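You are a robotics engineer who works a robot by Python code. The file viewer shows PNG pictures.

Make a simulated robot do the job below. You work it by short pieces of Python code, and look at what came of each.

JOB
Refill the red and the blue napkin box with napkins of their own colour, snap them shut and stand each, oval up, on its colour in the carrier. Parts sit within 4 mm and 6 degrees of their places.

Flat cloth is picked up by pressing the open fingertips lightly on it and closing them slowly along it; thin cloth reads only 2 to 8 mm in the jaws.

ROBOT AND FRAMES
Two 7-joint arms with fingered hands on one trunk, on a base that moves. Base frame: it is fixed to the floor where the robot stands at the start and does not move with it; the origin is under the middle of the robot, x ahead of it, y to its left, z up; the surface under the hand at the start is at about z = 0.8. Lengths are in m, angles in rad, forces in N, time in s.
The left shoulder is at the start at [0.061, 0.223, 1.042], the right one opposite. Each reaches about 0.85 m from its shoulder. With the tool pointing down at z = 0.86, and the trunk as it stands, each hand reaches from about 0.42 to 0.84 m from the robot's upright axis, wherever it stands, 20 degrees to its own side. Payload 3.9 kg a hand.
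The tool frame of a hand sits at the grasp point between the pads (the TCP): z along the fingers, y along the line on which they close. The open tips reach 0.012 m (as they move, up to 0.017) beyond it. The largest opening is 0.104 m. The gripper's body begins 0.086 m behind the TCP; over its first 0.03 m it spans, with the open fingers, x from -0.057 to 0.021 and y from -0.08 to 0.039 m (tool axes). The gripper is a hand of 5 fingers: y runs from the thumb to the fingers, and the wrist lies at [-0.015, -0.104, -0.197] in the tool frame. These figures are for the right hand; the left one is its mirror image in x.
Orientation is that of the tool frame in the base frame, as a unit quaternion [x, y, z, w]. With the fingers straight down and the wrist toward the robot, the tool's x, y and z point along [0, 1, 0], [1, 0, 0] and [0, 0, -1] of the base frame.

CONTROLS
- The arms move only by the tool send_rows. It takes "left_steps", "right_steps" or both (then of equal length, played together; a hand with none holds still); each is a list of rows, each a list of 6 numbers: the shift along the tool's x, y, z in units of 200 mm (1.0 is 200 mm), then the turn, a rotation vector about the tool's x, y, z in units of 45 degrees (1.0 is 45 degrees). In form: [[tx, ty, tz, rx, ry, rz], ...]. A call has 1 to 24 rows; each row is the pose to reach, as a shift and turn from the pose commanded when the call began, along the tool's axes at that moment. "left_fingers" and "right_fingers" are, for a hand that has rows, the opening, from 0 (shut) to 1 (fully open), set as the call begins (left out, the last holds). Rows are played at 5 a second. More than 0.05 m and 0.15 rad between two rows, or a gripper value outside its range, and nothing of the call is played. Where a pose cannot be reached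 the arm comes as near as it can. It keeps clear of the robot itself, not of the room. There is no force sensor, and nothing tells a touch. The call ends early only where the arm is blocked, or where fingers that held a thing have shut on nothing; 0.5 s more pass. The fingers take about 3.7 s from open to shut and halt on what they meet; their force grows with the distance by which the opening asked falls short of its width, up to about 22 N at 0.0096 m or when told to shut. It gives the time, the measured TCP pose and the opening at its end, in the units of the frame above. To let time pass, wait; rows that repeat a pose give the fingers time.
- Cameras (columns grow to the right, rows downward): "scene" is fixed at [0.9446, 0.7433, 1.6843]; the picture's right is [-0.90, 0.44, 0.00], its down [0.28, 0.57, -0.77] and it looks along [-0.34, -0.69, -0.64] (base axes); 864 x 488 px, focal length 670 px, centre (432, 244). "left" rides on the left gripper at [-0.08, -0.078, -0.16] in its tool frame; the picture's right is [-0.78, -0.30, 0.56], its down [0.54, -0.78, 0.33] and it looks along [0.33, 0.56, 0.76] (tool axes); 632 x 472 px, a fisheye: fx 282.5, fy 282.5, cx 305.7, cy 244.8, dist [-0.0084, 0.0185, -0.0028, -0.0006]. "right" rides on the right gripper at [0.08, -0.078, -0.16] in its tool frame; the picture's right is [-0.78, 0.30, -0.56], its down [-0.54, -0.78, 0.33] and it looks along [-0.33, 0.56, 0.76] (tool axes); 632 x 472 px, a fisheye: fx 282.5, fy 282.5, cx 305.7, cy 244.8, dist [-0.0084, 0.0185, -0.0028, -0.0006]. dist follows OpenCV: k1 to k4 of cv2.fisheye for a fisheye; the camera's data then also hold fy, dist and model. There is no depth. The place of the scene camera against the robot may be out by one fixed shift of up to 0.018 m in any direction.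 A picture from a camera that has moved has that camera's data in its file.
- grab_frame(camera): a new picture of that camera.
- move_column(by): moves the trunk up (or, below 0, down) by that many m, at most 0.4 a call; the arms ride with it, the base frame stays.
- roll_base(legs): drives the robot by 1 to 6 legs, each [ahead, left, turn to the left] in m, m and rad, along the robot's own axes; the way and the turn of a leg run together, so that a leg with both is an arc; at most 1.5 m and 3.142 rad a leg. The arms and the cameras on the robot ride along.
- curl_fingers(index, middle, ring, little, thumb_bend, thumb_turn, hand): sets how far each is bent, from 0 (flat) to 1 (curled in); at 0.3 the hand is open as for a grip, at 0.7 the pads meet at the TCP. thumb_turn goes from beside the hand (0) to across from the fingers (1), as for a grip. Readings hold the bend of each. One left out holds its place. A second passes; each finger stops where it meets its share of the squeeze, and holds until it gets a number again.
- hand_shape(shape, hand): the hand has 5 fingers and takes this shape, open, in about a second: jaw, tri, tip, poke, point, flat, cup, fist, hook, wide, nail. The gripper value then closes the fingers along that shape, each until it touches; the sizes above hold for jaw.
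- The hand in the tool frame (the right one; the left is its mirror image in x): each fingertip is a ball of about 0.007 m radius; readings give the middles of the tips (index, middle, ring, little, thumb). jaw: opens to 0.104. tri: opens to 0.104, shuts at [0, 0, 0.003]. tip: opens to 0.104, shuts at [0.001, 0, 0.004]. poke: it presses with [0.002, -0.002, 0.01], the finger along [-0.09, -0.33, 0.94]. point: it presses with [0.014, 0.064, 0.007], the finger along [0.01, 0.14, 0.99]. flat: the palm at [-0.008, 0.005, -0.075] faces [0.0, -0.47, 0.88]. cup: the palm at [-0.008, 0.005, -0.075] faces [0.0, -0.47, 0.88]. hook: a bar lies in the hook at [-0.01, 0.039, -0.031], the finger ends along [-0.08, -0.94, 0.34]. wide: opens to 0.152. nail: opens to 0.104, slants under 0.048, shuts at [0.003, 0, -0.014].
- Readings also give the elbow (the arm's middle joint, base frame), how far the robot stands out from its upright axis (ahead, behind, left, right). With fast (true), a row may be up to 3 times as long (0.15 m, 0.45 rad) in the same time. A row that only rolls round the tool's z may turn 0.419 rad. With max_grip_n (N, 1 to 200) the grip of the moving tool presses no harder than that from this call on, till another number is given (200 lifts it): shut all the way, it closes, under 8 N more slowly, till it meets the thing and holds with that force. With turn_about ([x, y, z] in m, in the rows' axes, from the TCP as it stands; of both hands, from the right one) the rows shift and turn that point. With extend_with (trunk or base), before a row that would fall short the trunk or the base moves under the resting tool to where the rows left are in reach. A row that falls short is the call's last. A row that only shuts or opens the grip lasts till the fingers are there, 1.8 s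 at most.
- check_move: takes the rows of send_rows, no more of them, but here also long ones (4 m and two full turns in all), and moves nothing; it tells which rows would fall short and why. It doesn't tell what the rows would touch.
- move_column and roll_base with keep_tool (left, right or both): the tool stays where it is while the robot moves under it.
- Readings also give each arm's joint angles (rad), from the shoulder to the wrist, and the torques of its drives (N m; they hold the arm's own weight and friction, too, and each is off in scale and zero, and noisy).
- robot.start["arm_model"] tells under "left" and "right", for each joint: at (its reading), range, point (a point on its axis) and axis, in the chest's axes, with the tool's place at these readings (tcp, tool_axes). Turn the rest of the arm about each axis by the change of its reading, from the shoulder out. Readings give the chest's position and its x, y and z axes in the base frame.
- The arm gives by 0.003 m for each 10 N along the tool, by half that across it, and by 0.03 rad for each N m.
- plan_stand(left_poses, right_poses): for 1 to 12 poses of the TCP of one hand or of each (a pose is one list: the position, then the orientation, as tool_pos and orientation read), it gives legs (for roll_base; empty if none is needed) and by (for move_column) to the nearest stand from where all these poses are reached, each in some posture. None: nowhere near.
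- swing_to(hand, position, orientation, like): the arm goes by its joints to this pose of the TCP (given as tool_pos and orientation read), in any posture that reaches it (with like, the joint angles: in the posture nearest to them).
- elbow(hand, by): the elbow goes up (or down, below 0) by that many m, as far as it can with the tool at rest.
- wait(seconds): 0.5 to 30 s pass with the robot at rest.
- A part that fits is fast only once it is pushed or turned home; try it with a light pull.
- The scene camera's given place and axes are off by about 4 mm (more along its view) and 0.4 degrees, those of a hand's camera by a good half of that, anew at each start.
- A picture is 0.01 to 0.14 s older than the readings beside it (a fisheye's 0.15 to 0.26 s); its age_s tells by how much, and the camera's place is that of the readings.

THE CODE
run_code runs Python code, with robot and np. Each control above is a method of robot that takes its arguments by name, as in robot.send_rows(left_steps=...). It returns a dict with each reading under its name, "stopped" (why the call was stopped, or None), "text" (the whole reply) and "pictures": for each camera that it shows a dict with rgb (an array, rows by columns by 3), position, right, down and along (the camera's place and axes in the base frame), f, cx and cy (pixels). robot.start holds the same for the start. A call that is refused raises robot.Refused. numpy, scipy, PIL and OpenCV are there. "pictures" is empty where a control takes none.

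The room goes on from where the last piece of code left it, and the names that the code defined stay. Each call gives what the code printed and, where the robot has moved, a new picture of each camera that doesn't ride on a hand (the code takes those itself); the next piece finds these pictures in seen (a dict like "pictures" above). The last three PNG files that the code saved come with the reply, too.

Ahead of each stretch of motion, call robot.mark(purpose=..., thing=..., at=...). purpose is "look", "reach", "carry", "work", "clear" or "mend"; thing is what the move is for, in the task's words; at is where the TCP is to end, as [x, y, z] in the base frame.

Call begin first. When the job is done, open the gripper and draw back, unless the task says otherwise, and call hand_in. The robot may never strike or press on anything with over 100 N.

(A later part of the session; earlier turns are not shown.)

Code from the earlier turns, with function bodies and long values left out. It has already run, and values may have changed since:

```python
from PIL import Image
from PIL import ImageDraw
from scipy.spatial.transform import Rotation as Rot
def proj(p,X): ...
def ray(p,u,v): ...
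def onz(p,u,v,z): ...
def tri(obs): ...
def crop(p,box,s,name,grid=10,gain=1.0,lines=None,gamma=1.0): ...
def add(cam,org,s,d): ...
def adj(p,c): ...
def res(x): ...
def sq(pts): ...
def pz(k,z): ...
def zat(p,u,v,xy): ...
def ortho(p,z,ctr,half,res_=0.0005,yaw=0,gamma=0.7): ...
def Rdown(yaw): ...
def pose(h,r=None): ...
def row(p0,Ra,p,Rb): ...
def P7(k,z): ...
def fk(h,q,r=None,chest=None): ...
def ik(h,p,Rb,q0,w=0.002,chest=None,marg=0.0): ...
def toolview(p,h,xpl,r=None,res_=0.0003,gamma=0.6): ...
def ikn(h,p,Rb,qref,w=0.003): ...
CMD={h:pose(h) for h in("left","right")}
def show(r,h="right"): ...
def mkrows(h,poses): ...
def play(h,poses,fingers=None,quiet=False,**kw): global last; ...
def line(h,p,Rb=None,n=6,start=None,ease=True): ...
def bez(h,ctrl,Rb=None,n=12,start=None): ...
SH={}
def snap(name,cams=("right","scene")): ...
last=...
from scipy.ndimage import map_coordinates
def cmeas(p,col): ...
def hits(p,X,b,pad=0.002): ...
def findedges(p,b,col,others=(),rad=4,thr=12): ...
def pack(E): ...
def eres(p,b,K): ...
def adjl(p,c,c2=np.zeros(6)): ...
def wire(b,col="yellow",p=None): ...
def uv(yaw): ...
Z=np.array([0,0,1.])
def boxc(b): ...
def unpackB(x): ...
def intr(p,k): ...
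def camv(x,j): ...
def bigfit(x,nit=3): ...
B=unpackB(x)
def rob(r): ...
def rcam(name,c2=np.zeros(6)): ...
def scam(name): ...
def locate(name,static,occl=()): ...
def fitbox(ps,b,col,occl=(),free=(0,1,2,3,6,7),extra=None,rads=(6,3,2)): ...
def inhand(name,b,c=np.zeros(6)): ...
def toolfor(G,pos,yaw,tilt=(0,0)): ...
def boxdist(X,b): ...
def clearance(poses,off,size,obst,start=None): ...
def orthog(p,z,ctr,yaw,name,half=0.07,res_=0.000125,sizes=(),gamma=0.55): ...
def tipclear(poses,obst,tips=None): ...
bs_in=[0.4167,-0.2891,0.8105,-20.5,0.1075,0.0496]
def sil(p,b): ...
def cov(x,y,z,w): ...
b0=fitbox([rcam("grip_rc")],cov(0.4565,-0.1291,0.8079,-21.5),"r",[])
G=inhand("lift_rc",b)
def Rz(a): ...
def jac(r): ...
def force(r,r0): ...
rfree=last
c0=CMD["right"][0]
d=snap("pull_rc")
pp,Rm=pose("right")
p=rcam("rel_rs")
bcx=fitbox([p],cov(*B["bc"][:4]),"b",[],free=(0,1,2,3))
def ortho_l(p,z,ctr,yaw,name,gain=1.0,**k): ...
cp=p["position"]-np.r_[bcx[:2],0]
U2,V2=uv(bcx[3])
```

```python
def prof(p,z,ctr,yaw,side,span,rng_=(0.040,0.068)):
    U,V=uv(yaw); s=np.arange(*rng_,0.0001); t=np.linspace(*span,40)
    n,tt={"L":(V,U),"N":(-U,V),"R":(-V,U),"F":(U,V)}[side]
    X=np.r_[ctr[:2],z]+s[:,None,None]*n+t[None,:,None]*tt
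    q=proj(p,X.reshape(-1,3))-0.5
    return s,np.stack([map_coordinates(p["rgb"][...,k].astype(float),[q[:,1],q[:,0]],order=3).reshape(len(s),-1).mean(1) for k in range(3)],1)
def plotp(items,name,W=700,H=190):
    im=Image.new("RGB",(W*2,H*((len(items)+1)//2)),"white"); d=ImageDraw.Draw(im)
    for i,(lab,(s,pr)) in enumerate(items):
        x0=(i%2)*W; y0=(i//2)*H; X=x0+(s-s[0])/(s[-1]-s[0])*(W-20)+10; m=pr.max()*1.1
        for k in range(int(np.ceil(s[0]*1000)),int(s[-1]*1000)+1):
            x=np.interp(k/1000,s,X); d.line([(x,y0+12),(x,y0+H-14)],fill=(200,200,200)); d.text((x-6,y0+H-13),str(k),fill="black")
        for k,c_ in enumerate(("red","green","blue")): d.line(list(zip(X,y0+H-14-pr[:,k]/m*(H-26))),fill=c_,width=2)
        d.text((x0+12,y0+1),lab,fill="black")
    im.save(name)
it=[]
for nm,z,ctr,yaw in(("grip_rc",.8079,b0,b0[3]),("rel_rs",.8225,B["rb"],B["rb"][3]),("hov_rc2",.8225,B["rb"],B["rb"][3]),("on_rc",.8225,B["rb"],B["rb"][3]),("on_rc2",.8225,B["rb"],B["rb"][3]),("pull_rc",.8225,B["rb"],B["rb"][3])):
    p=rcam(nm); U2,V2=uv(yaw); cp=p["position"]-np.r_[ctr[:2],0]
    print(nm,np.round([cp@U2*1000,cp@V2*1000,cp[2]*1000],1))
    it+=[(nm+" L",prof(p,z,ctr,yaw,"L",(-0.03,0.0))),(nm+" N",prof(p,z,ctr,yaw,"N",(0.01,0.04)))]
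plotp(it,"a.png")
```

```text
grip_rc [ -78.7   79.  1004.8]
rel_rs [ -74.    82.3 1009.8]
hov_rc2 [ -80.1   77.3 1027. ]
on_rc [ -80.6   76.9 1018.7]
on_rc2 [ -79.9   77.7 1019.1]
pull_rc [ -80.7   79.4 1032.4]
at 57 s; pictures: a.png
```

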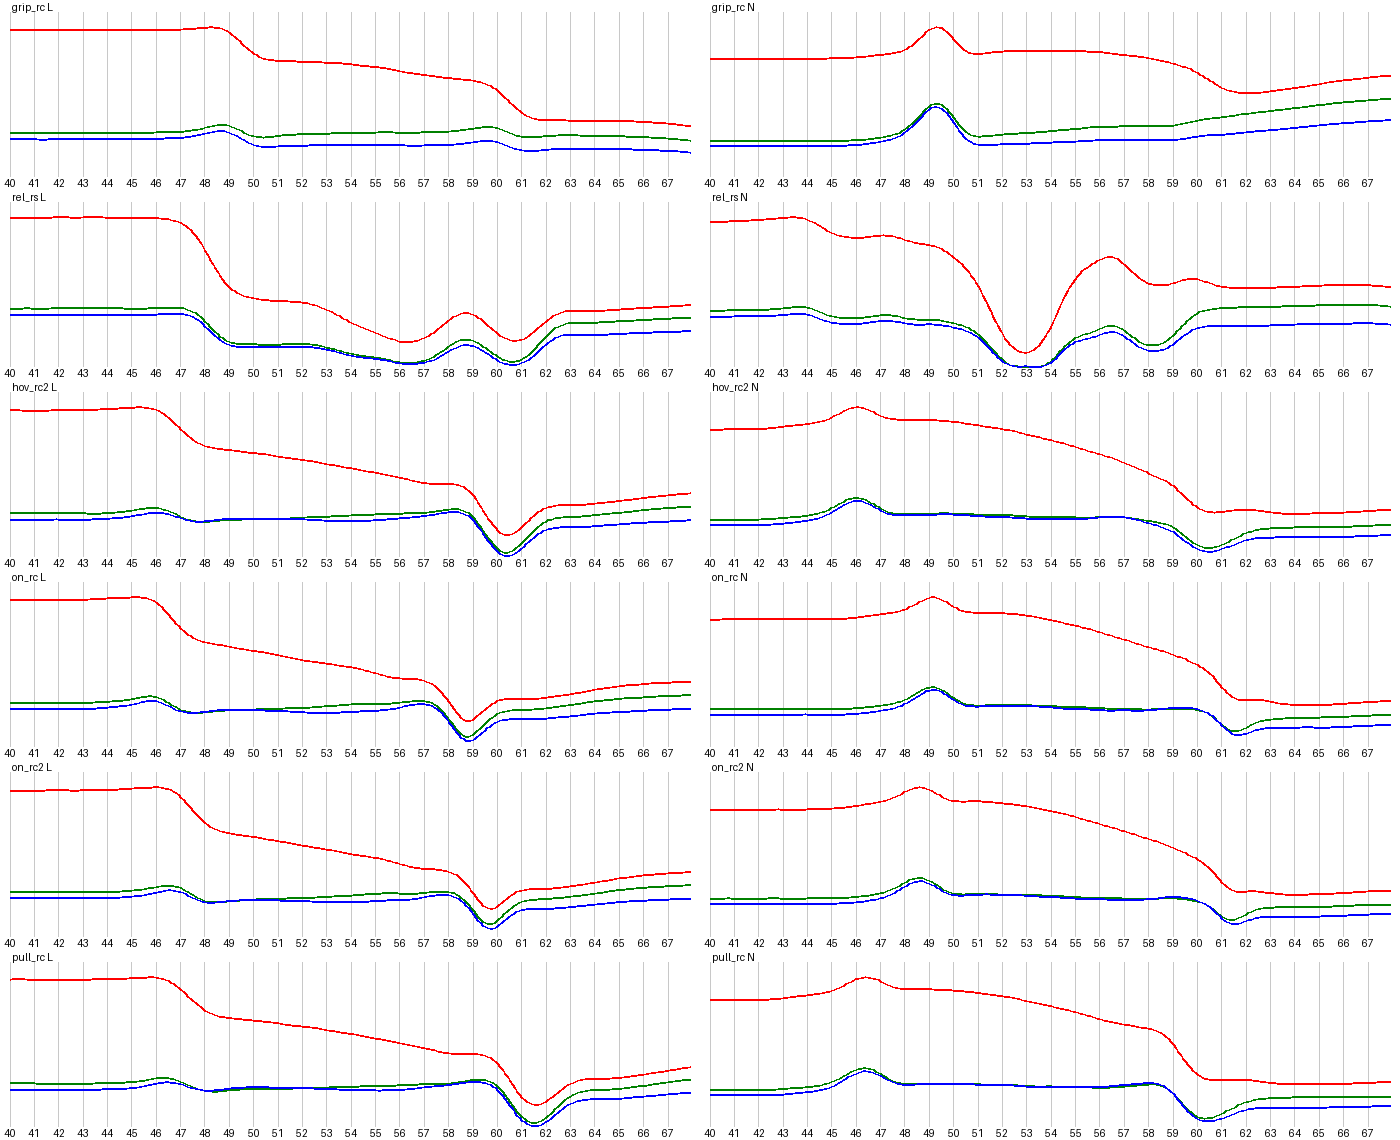

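```python
U,V=uv(-13.53)
def rel(base,du=0,dv=0,dz=0,roll=0,pitch=0,yaw=0,off=None):
    p0,Ra=base; off=G[0] if off is None else off; pc=p0+Ra@off
    Rn=Rot.from_rotvec(np.radians(roll*U+pitch*V+yaw*Z)).as_matrix()@Ra
    return (pc+(du*U+dv*V+dz*Z)/1000-Rn@off,Rn)
base=CMD["right"]   # cmd z .876 ; rim level is dz=-12.3
robot.mark(purpose="work",thing="red napkin box: seat the cover on its base",at=[0.560,-0.309,0.85])
play("right",[rel(base,0.5,-0.5,-4,0,0.6),rel(base,0.8,-0.8,-9,0,1.2),rel(base,0.8,-0.8,-12,0,1.2),rel(base,-0.4,0.4,-12.3,0,1.2),rel(base,-1.5,1.5,-12.5,0,1.2)]); print(force(last,rfree))
import time; time.sleep(0.3)
d=snap("hook_rc"); p=rcam("hook_rc")
def report(nm,ctr,yaw,name="c.png"):
    p=rcam(nm); U2,V2=uv(yaw); cp=p["position"]-np.r_[ctr[:2],0]; pp,Rm=pose("right",SH[nm]["r"])
    print(nm,"cam",np.round([cp@U2*1000,cp@V2*1000,cp[2]*1000],1),"bottom",np.round(pp+Rm@G[0],4))
    plotp([(nm+" L near",prof(p,.8225,ctr,yaw,"L",(-0.045,-0.015))),(nm+" N left",prof(p,.8225,ctr,yaw,"N",(0.02,0.04))),(nm+" L far",prof(p,.8225,ctr,yaw,"L",(0.01,0.04))),(nm+" N right",prof(p,.8225,ctr,yaw,"N",(-0.008,0.012)))],name,H=260)
report("hook_rc",B["rb"],B["rb"][3])
orthog(p,0.8225,B["rb"][:2],B["rb"][3],"a.png")
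crop(p,(130,140,420,440),4,"b.png",gamma=.6)
```

```text
t 58.4 stopped None pos [ 0.5613 -0.3104  0.8621] cmd [ 0.5605 -0.3089  0.8635] rpy [-0.96  0.82 -8.93] w 0.1166
  q [1.752, 1.091, -1.508, 1.873, 1.061, -1.276, 0.995] tau [18.45, 0.81, 6.95, 0.22, -0.63, 0.53, -0.13] chest [0.0224, 0.0013, 1.0485]
  tips [[0.0057, 0.0648, -0.003], [-0.0114, 0.0636, 0.003], [-0.0272, 0.0623, -0.0011], [-0.0434, 0.058, -0.0202], [0.0018, -0.066, -0.0013]] [0.28, 0.28, 0.29, 0.28, 0.17, 0.96]
[-0.24  0.    0.72 -0.05  0.   -0.06]
hook_rc cam [ -78.4   79.2 1021.8] bottom [ 0.5589 -0.3146  0.8218]
at 58 s; pictures: scene, c.png, a.png, b.png
```

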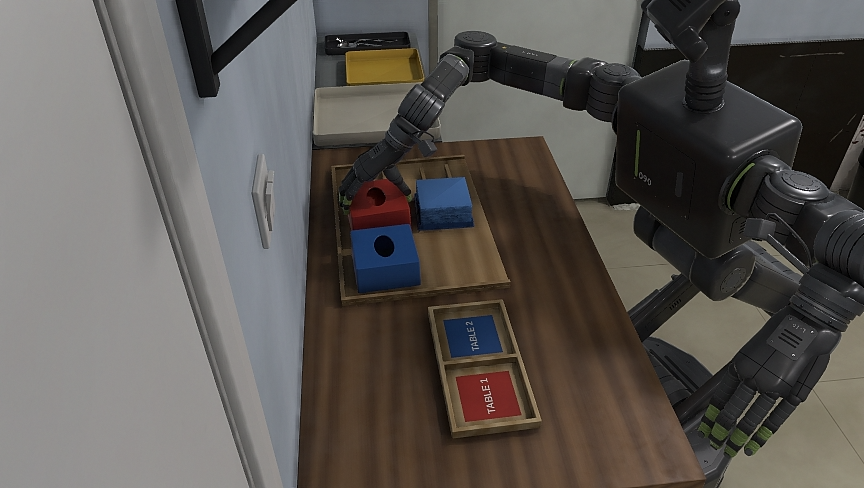

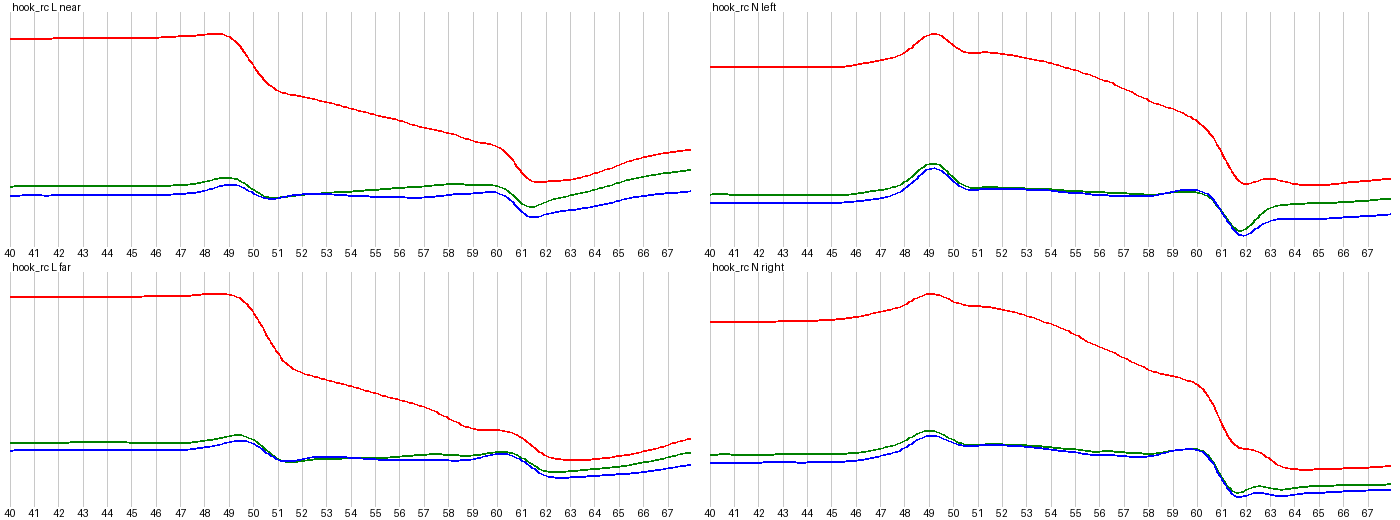

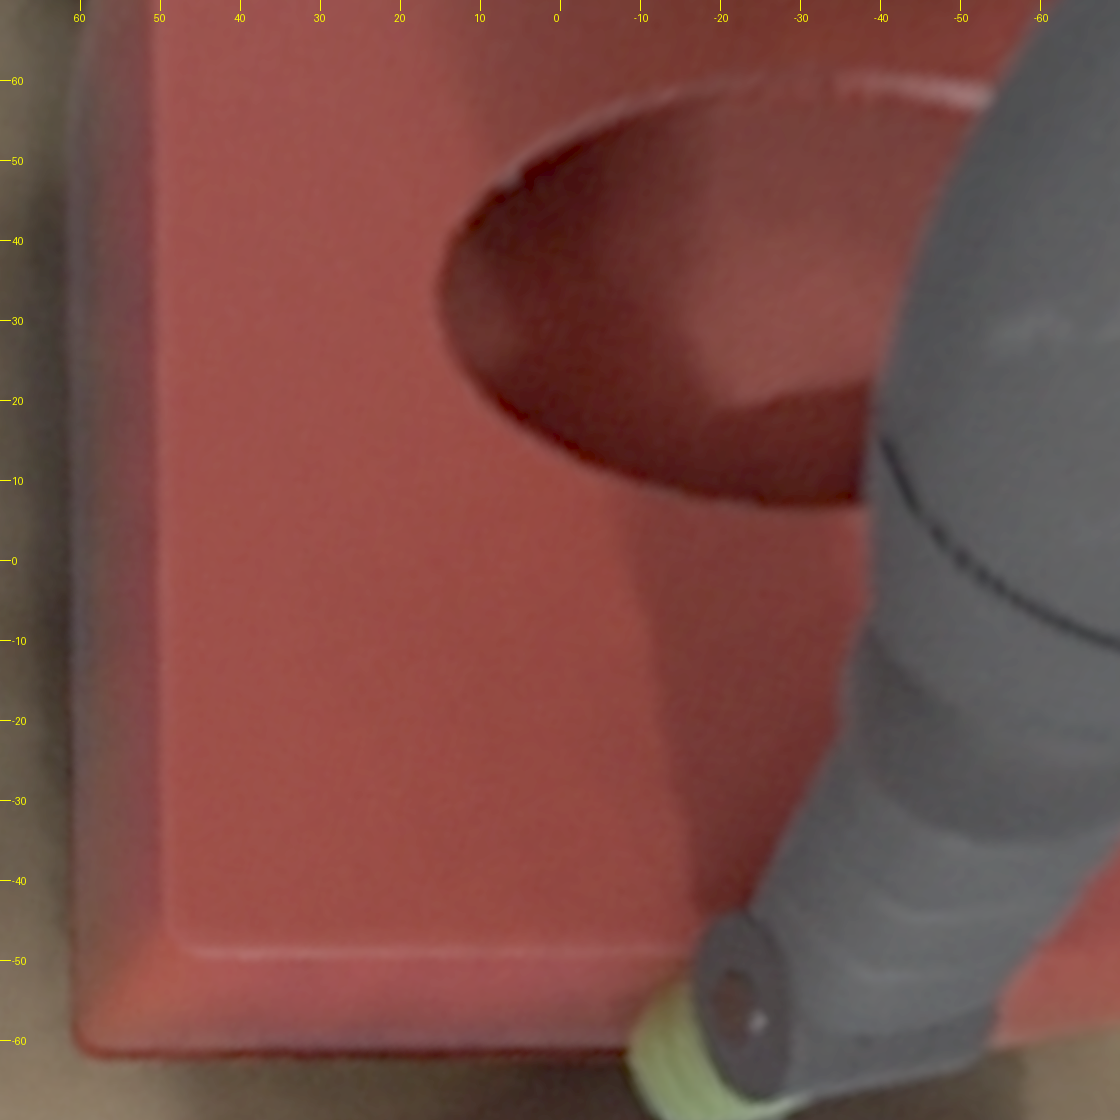

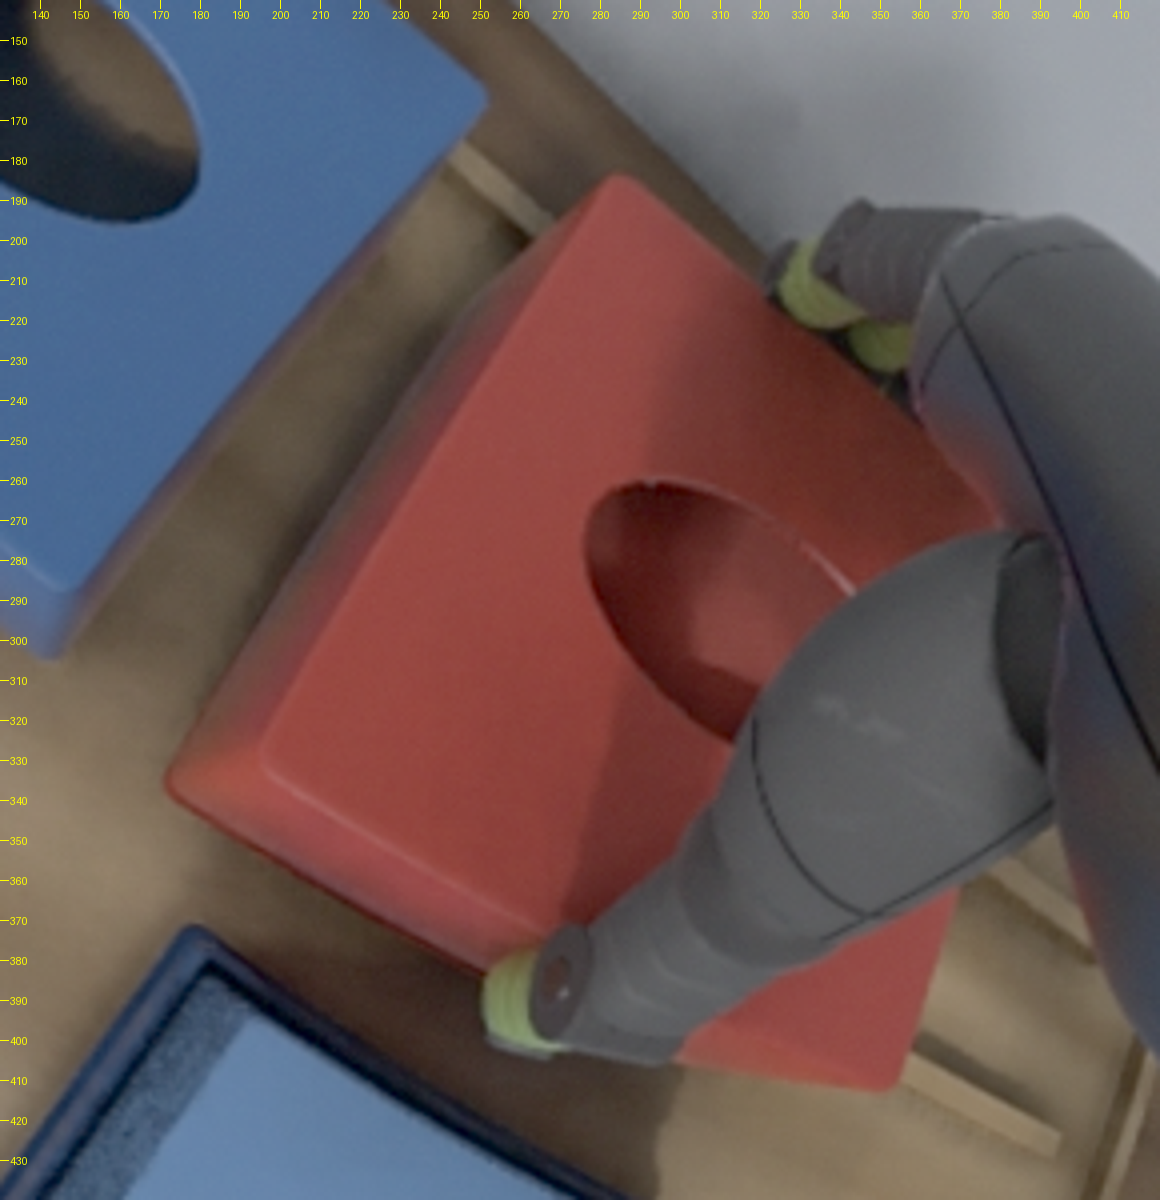

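```python
it=[]
for nm in("hov_rc2","on_rc","on_rc2","pull_rc","hook_rc"):
    pp,Rm=pose("right",SH[nm]["r"]); bb_=cov(*(pp+Rm@G[0]),-13.5)
    p=rcam(nm)
    it+=[(nm+" bb L",prof(p,.8225,B["bb"],B["bb"][3],"L",(0.02,0.05),(0.05,0.066))),(nm+" bb F",prof(p,.8225,B["bb"],B["bb"][3],"F",(0.02,0.05),(0.05,0.066)))]
    locate(nm,["bc","bb"],[(bb_,"r"),(bs_in,"b")])
plotp(it,"a.png")
ims=[]
for nm in("on_rc","on_rc2","pull_rc","hook_rc"):
    crop(SH[nm]["scene"],(340,170,425,240),8,"t.png",gamma=.55); ims.append(np.array(Image.open("t.png")))
Image.fromarray(np.vstack([np.hstack(ims[:2]),np.hstack(ims[2:])])).save("b.png")
crop(SH["grip_rs"]["right"],(125,50,285,185),8,"c.png",gamma=.7,gain=1.5)
```

```text
cam corr [ 0.0009 -0.0004 -0.0001 -0.0019 -0.0005  0.0021] [('bc', 115), ('bb', 27)]
cam corr [ 0.0012  0.0016  0.002  -0.0001 -0.0005  0.0033] [('bc', 108), ('bb', 33)]
cam corr [ 0.0008  0.001   0.0014 -0.0007 -0.0002  0.0019] [('bc', 111), ('bb', 39)]
cam corr [ 0.0004 -0.0011 -0.0012 -0.0028  0.      0.0008] [('bc', 117), ('bb', 28)]
cam corr [ 0.0018  0.0001  0.001  -0.0014 -0.0013  0.0026] [('bc', 115), ('bb', 25)]
at 58 s; pictures: t.png, b.png, c.png
```

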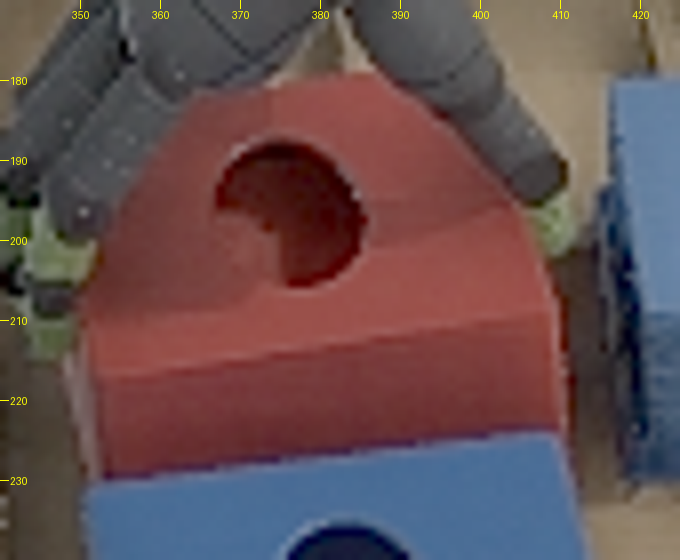

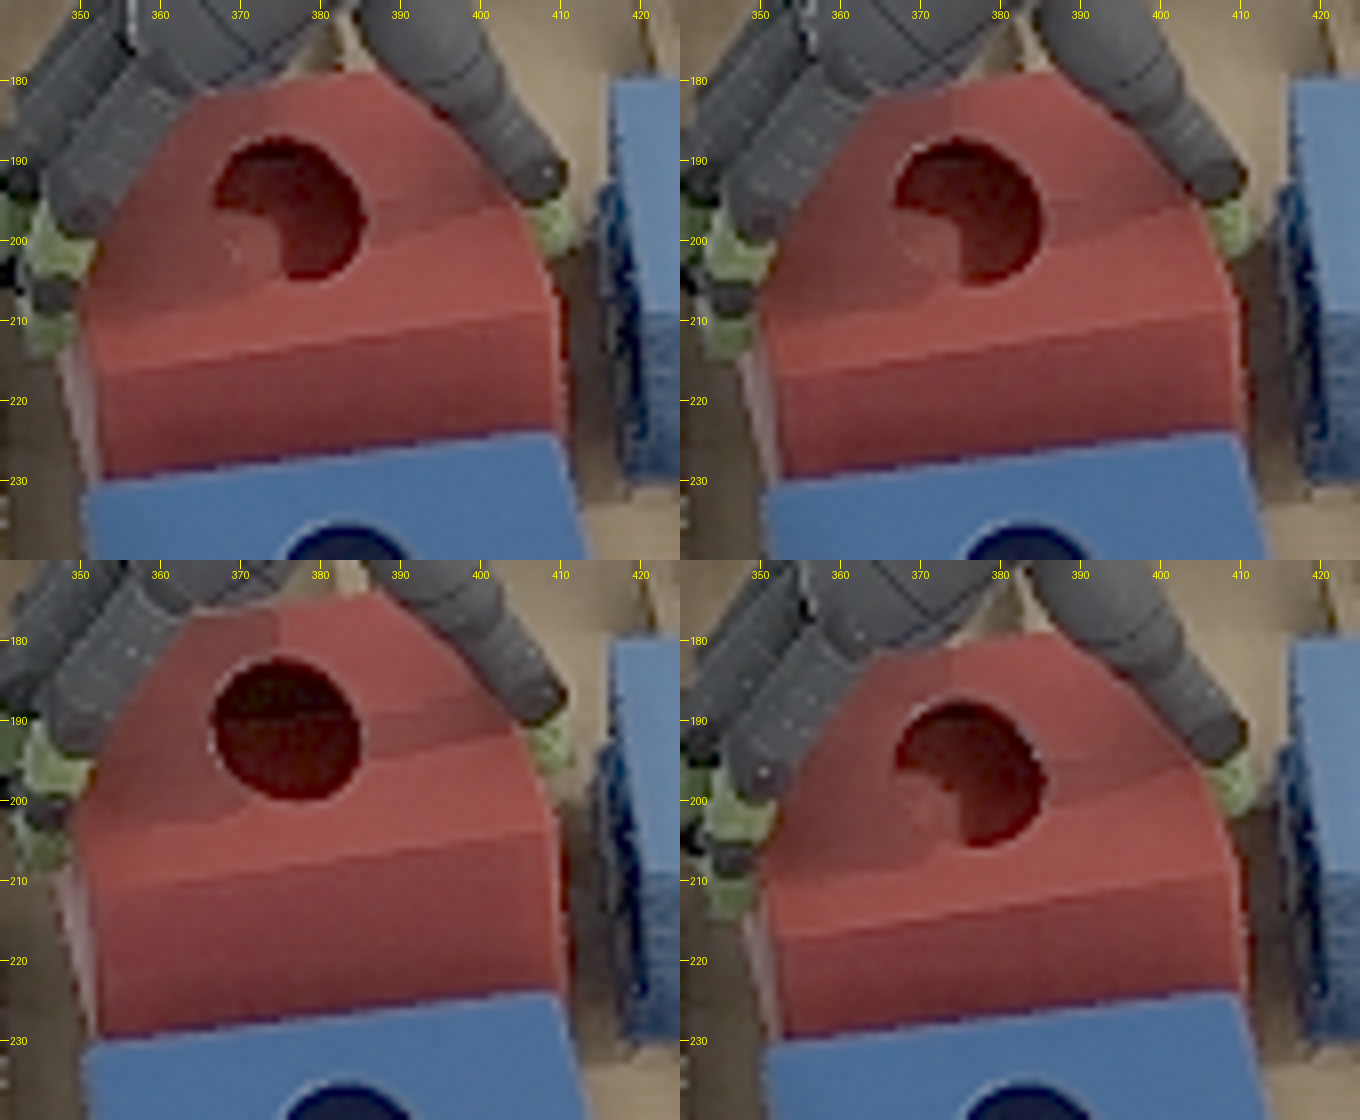

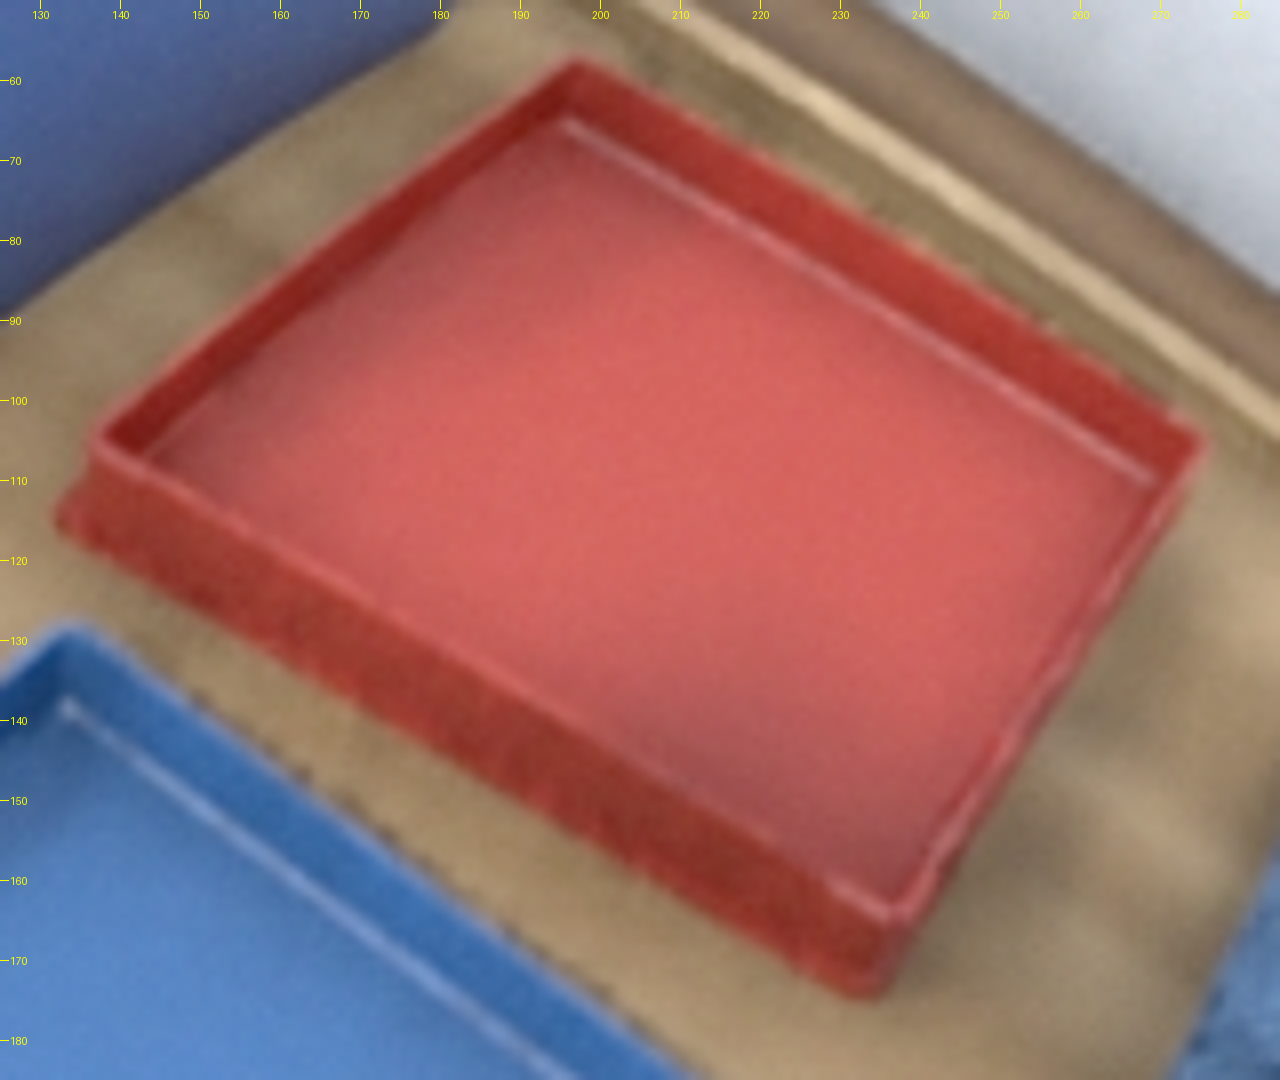

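```python
play("right",[rel(base,-0.6,0.6,-10.5,-0.8,0.4,-0.2),rel(base,0.2,-0.1,-11.5,-1.2,-0.3,-0.25),rel(base,0.2,-0.1,-13.5,-1.2,-0.3,-0.25),rel(base,0.2,-0.1,-15.5,-1.2,-0.3,-0.25)]); print(force(last,rfree))
def report(nm,ctr,yaw,static=("bc","bb"),col="r",name="c.png"):
    pp,Rm=pose("right",SH[nm]["r"]); bb_=cov(*(pp+Rm@G[0]),yaw)
    p,c=locate(nm,list(static),[(bb_,col)]+([(bs_in,"b")] if col=="r" else [])) if static else (rcam(nm),0)
    U2,V2=uv(yaw); cp=p["position"]-np.r_[ctr[:2],0]
    print(nm,"cam",np.round([cp@U2*1000,cp@V2*1000,cp[2]*1000],1),"bottom",np.round(pp+Rm@G[0],4))
    plotp([(nm+" L near",prof(p,.8225,ctr,yaw,"L",(-0.045,-0.015))),(nm+" N left",prof(p,.8225,ctr,yaw,"N",(0.02,0.04))),(nm+" L far",prof(p,.8225,ctr,yaw,"L",(0.01,0.04))),(nm+" N right",prof(p,.8225,ctr,yaw,"N",(-0.008,0.012)))],name,H=260)
    return p
d=snap("on_rc3"); p=report("on_rc3",B["rb"],B["rb"][3])
orthog(p,0.8225,B["rb"][:2],B["rb"][3],"a.png")
crop(p,(130,140,420,440),4,"b.png",gamma=.6)
```

```text
t 59.6 stopped None pos [ 0.5611 -0.3097  0.8585] cmd [ 0.561  -0.3098  0.8604] rpy [-2.44 -0.04 -9.33] w 0.1166
  q [1.745, 1.086, -1.515, 1.887, 1.021, -1.292, 1.018] tau [18.32, 0.84, 6.6, 0.23, -0.78, 0.62, -0.1] chest [0.0225, 0.0013, 1.0484]
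  tips [[0.0068, 0.0651, -0.002], [-0.0092, 0.0627, 0.003], [-0.0272, 0.0623, -0.0011], [-0.0434, 0.058, -0.0202], [0.0013, -0.066, -0.0019]] [0.28, 0.28, 0.29, 0.29, 0.17, 0.96]
[-0.59 -0.17  1.96  0.02  0.23 -0.03]
cam corr [ 0.0007  0.0012  0.0038 -0.0006 -0.0012  0.0009] [('bc', 128), ('bb', 30)]
on_rc3 cam [ -79.4   83.3 1019.2] bottom [ 0.5591 -0.315   0.8183]
at 60 s; pictures: scene, c.png, a.png, b.png
```

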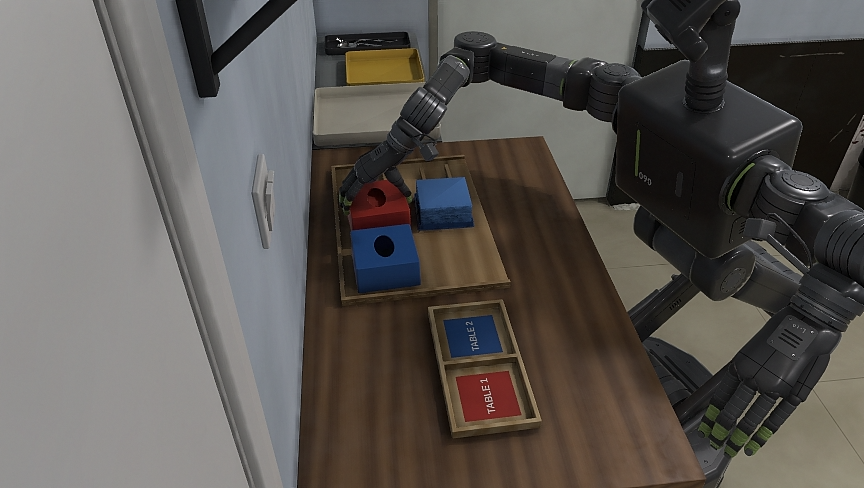

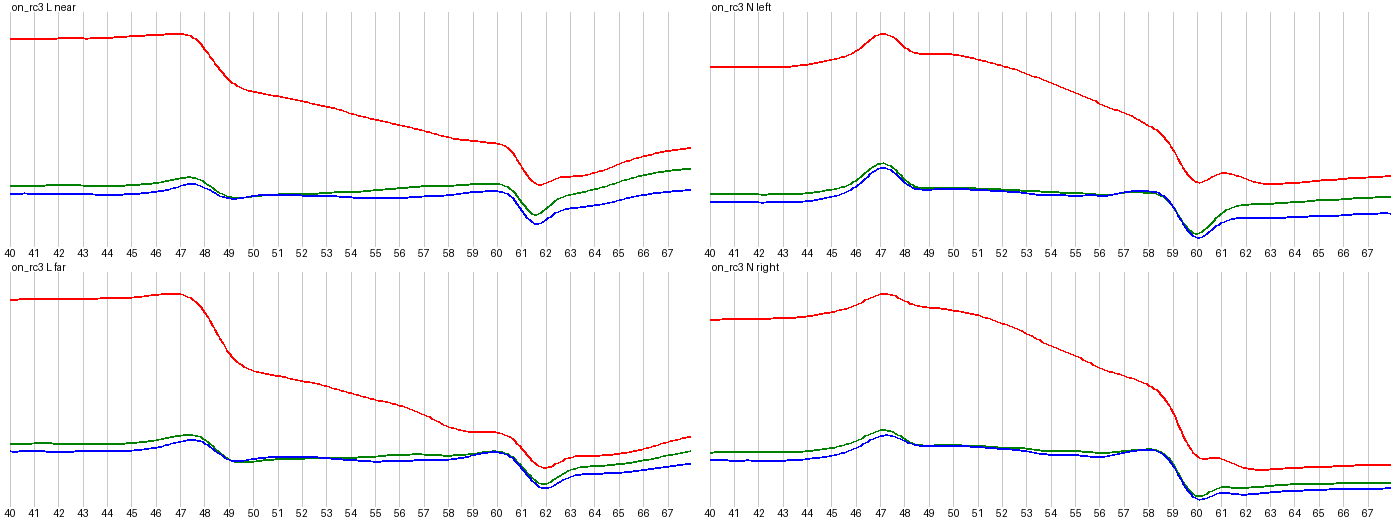

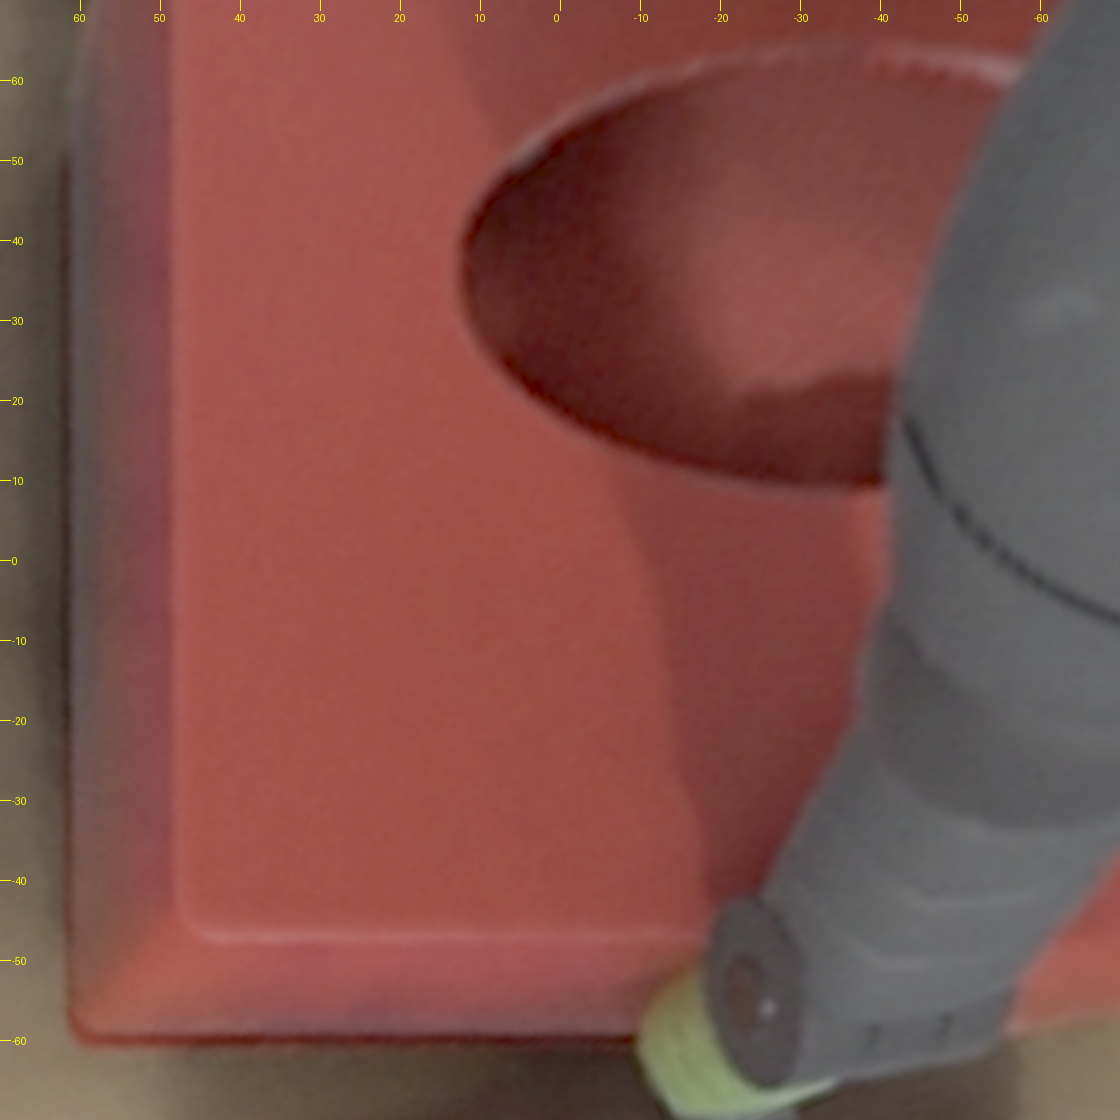

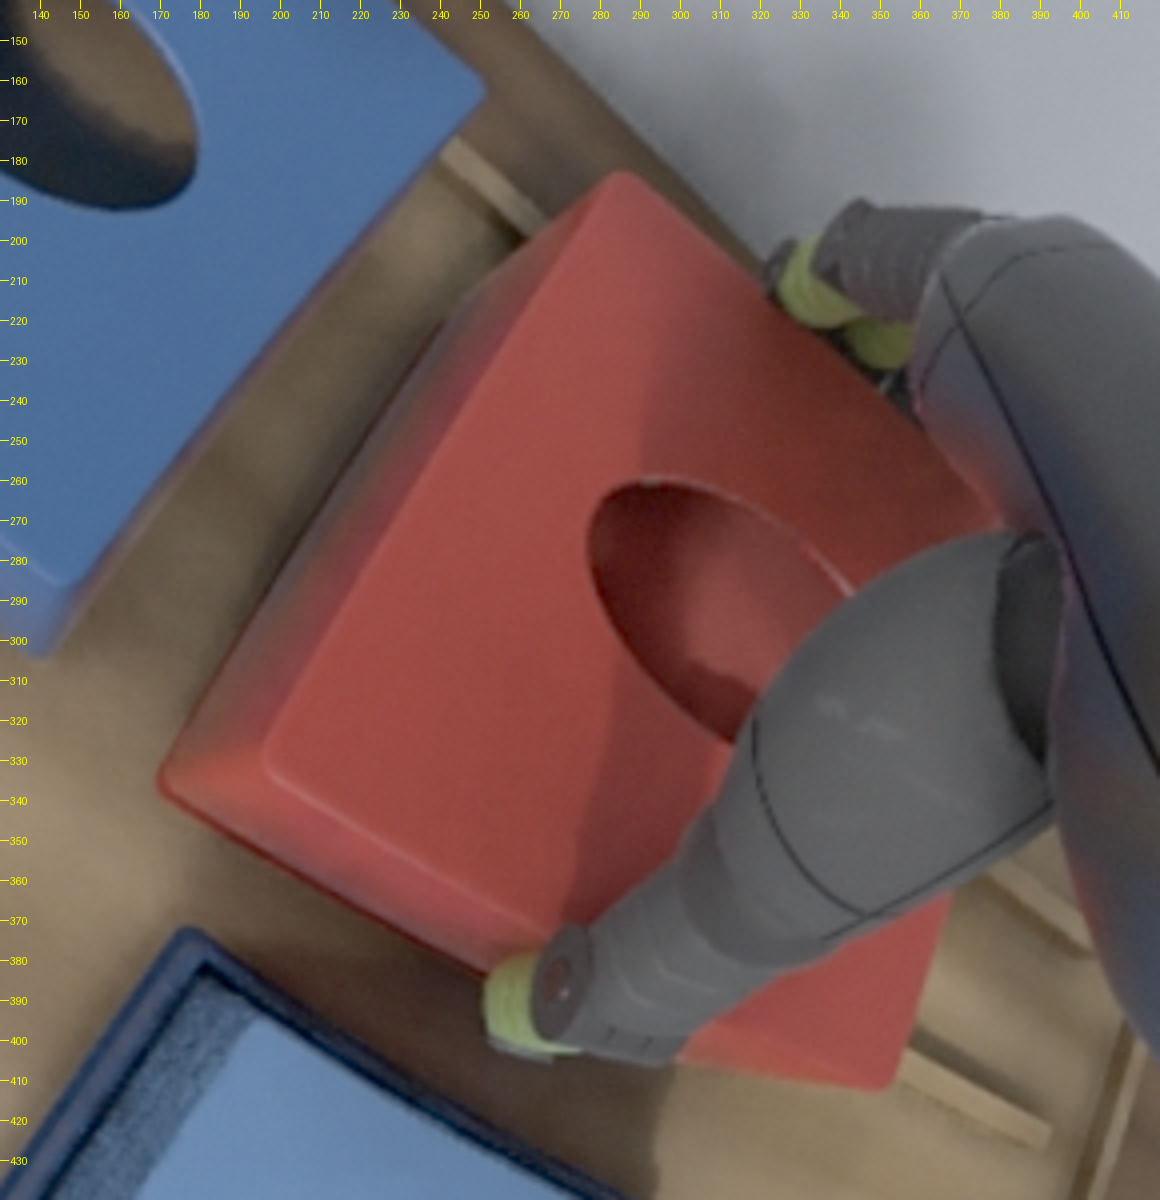

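```python
robot.mark(purpose="work",thing="red napkin box: snap shut",at=[0.561,-0.310,0.85])
play("right",[rel(base,0.2,-0.1,z,-1.2,-0.3,-0.25) for z in(-18.5,-21.5,-24,-25)]); print(force(last,rfree))
d=snap("on_rc4"); p=report("on_rc4",B["rb"],B["rb"][3])
crop(p,(130,140,420,440),4,"b.png",gamma=.6)
crop(d["scene"],(340,170,425,240),8,"s.png",gamma=.55)
```

```text
t 60.8 stopped None pos [ 0.5615 -0.3112  0.851 ] cmd [ 0.561  -0.3098  0.8509] rpy [-2.34 -0.27 -9.33] w 0.1166
  q [1.728, 1.089, -1.518, 1.888, 1.002, -1.274, 1.026] tau [16.96, 1.02, 5.99, 0.16, -0.44, 0.32, -0.16] chest [0.0222, 0.0014, 1.0485]
  tips [[0.0068, 0.0651, -0.002], [-0.0092, 0.0627, 0.003], [-0.0272, 0.0623, -0.0011], [-0.0434, 0.058, -0.0202], [0.0013, -0.066, -0.0019]] [0.28, 0.28, 0.29, 0.29, 0.17, 0.96]
[ 0.    0.32  3.15 -0.05  0.01 -0.07]
cam corr [ 0.0015  0.0009  0.0007 -0.001   0.0012  0.0022] [('bc', 114), ('bb', 31)]
on_rc4 cam [ -79.5   82.9 1008.5] bottom [ 0.5597 -0.3165  0.8108]
at 61 s; pictures: scene, c.png, b.png, s.png
```

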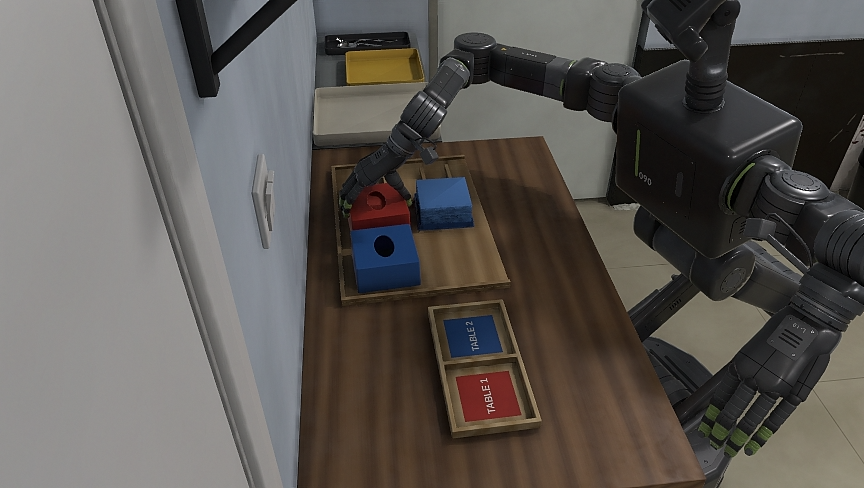

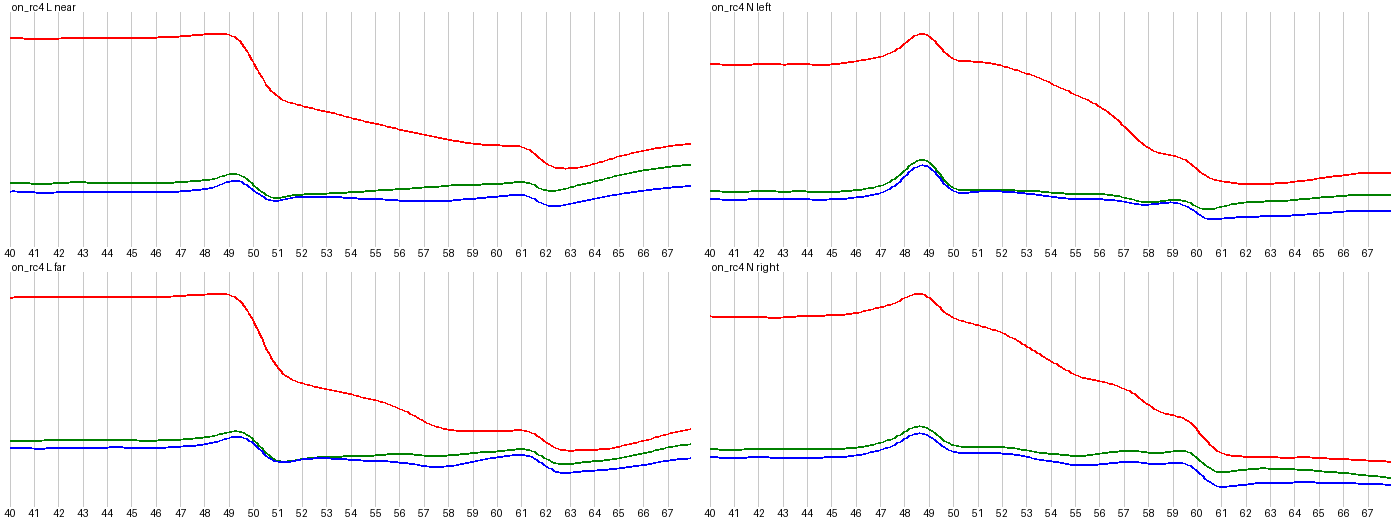

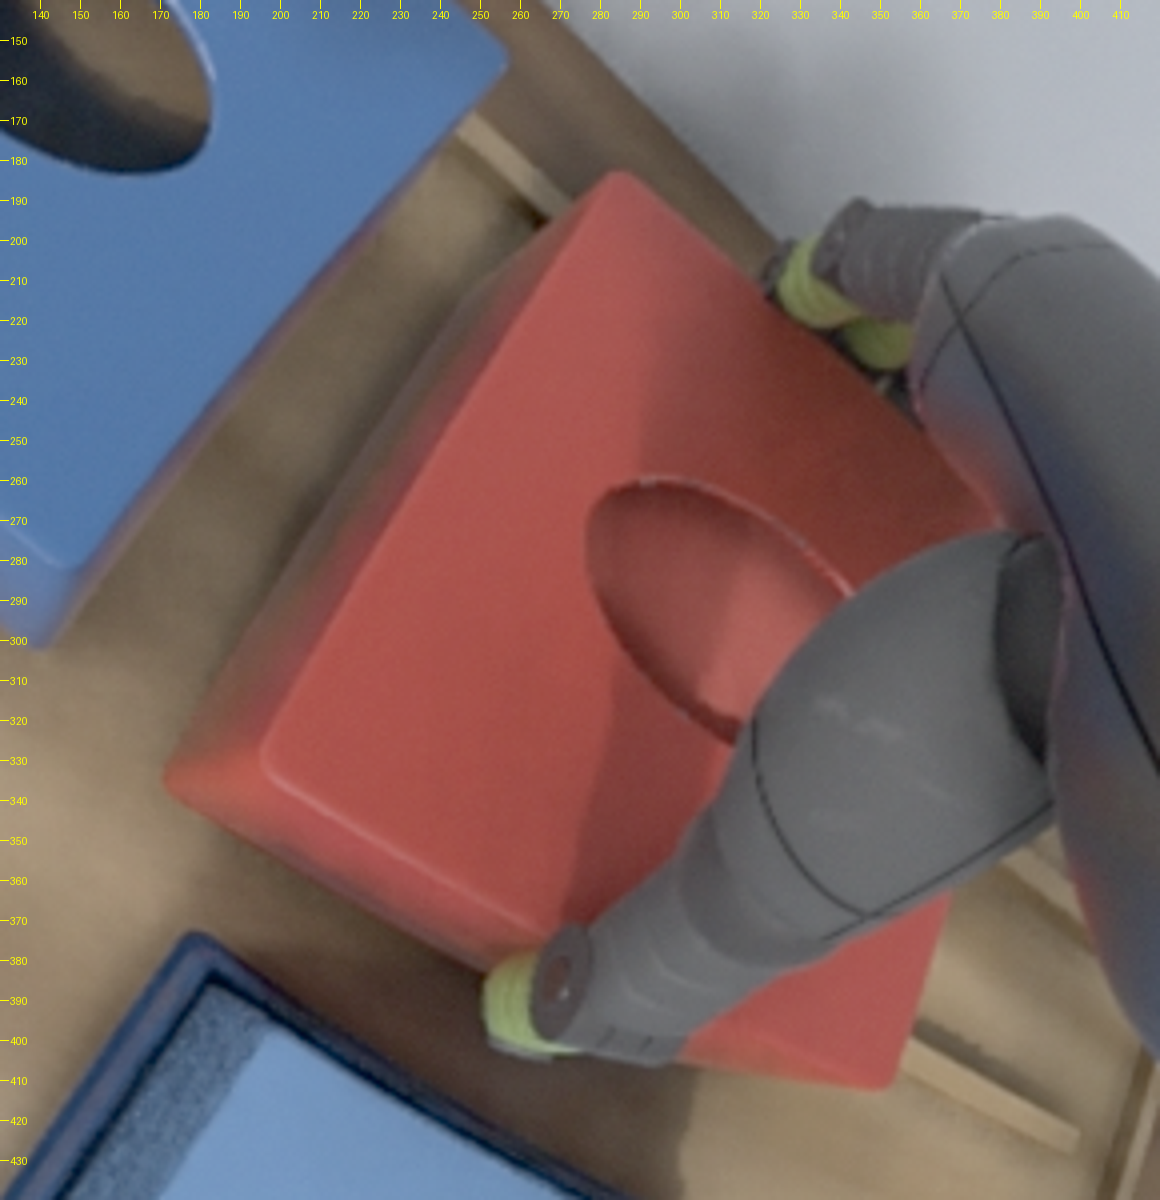

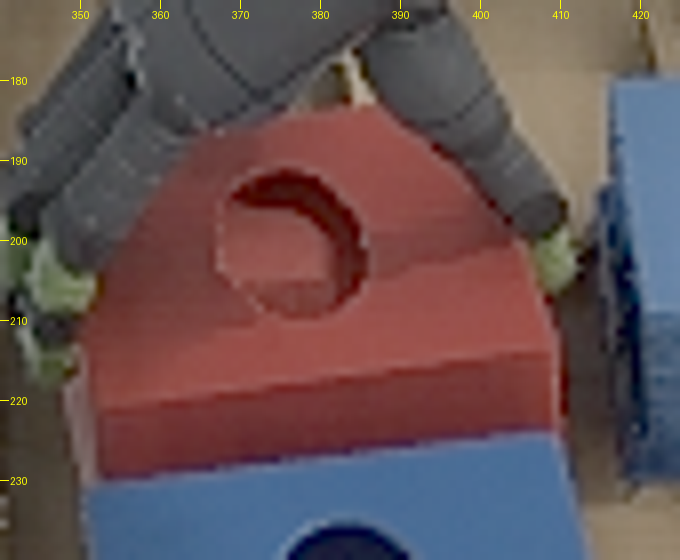

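```python
play("right",[rel(base,0.2,-0.1,z,-1.2,-0.3,-0.25) for z in(-28,-31,-34,-36)]); print(force(last,rfree))
d=snap("on_rc5"); p=report("on_rc5",B["rb"],B["rb"][3])
crop(p,(130,140,420,440),4,"b.png",gamma=.6)
crop(d["scene"],(340,170,425,240),8,"s.png",gamma=.55)
```

```text
t 62.1 stopped None pos [ 0.5608 -0.3098  0.8491] cmd [ 0.561  -0.3098  0.8399] rpy [-2.32 -0.43 -9.32] w 0.1172
  q [1.717, 1.086, -1.517, 1.885, 0.995, -1.269, 1.03] tau [6.28, -1.54, 0.45, 0.32, 0.62, -0.05, -0.21] chest [0.0204, 0.0006, 1.0493]
  tips [[0.006, 0.0659, -0.0034], [-0.0107, 0.0633, 0.0026], [-0.0287, 0.0618, -0.0013], [-0.043, 0.0587, -0.0205], [0.0015, -0.065, -0.0021]] [0.28, 0.28, 0.28, 0.28, 0.17, 0.96]
[-3.46 -2.75 20.74  0.3   0.07  0.08]
cam corr [ 0.0013  0.0001 -0.0001 -0.0019  0.0012  0.0019] [('bc', 116), ('bb', 33)]
on_rc5 cam [ -80.2   83.7 1006.7] bottom [ 0.5591 -0.3151  0.8089]
at 62 s; pictures: scene, c.png, b.png, s.png
```

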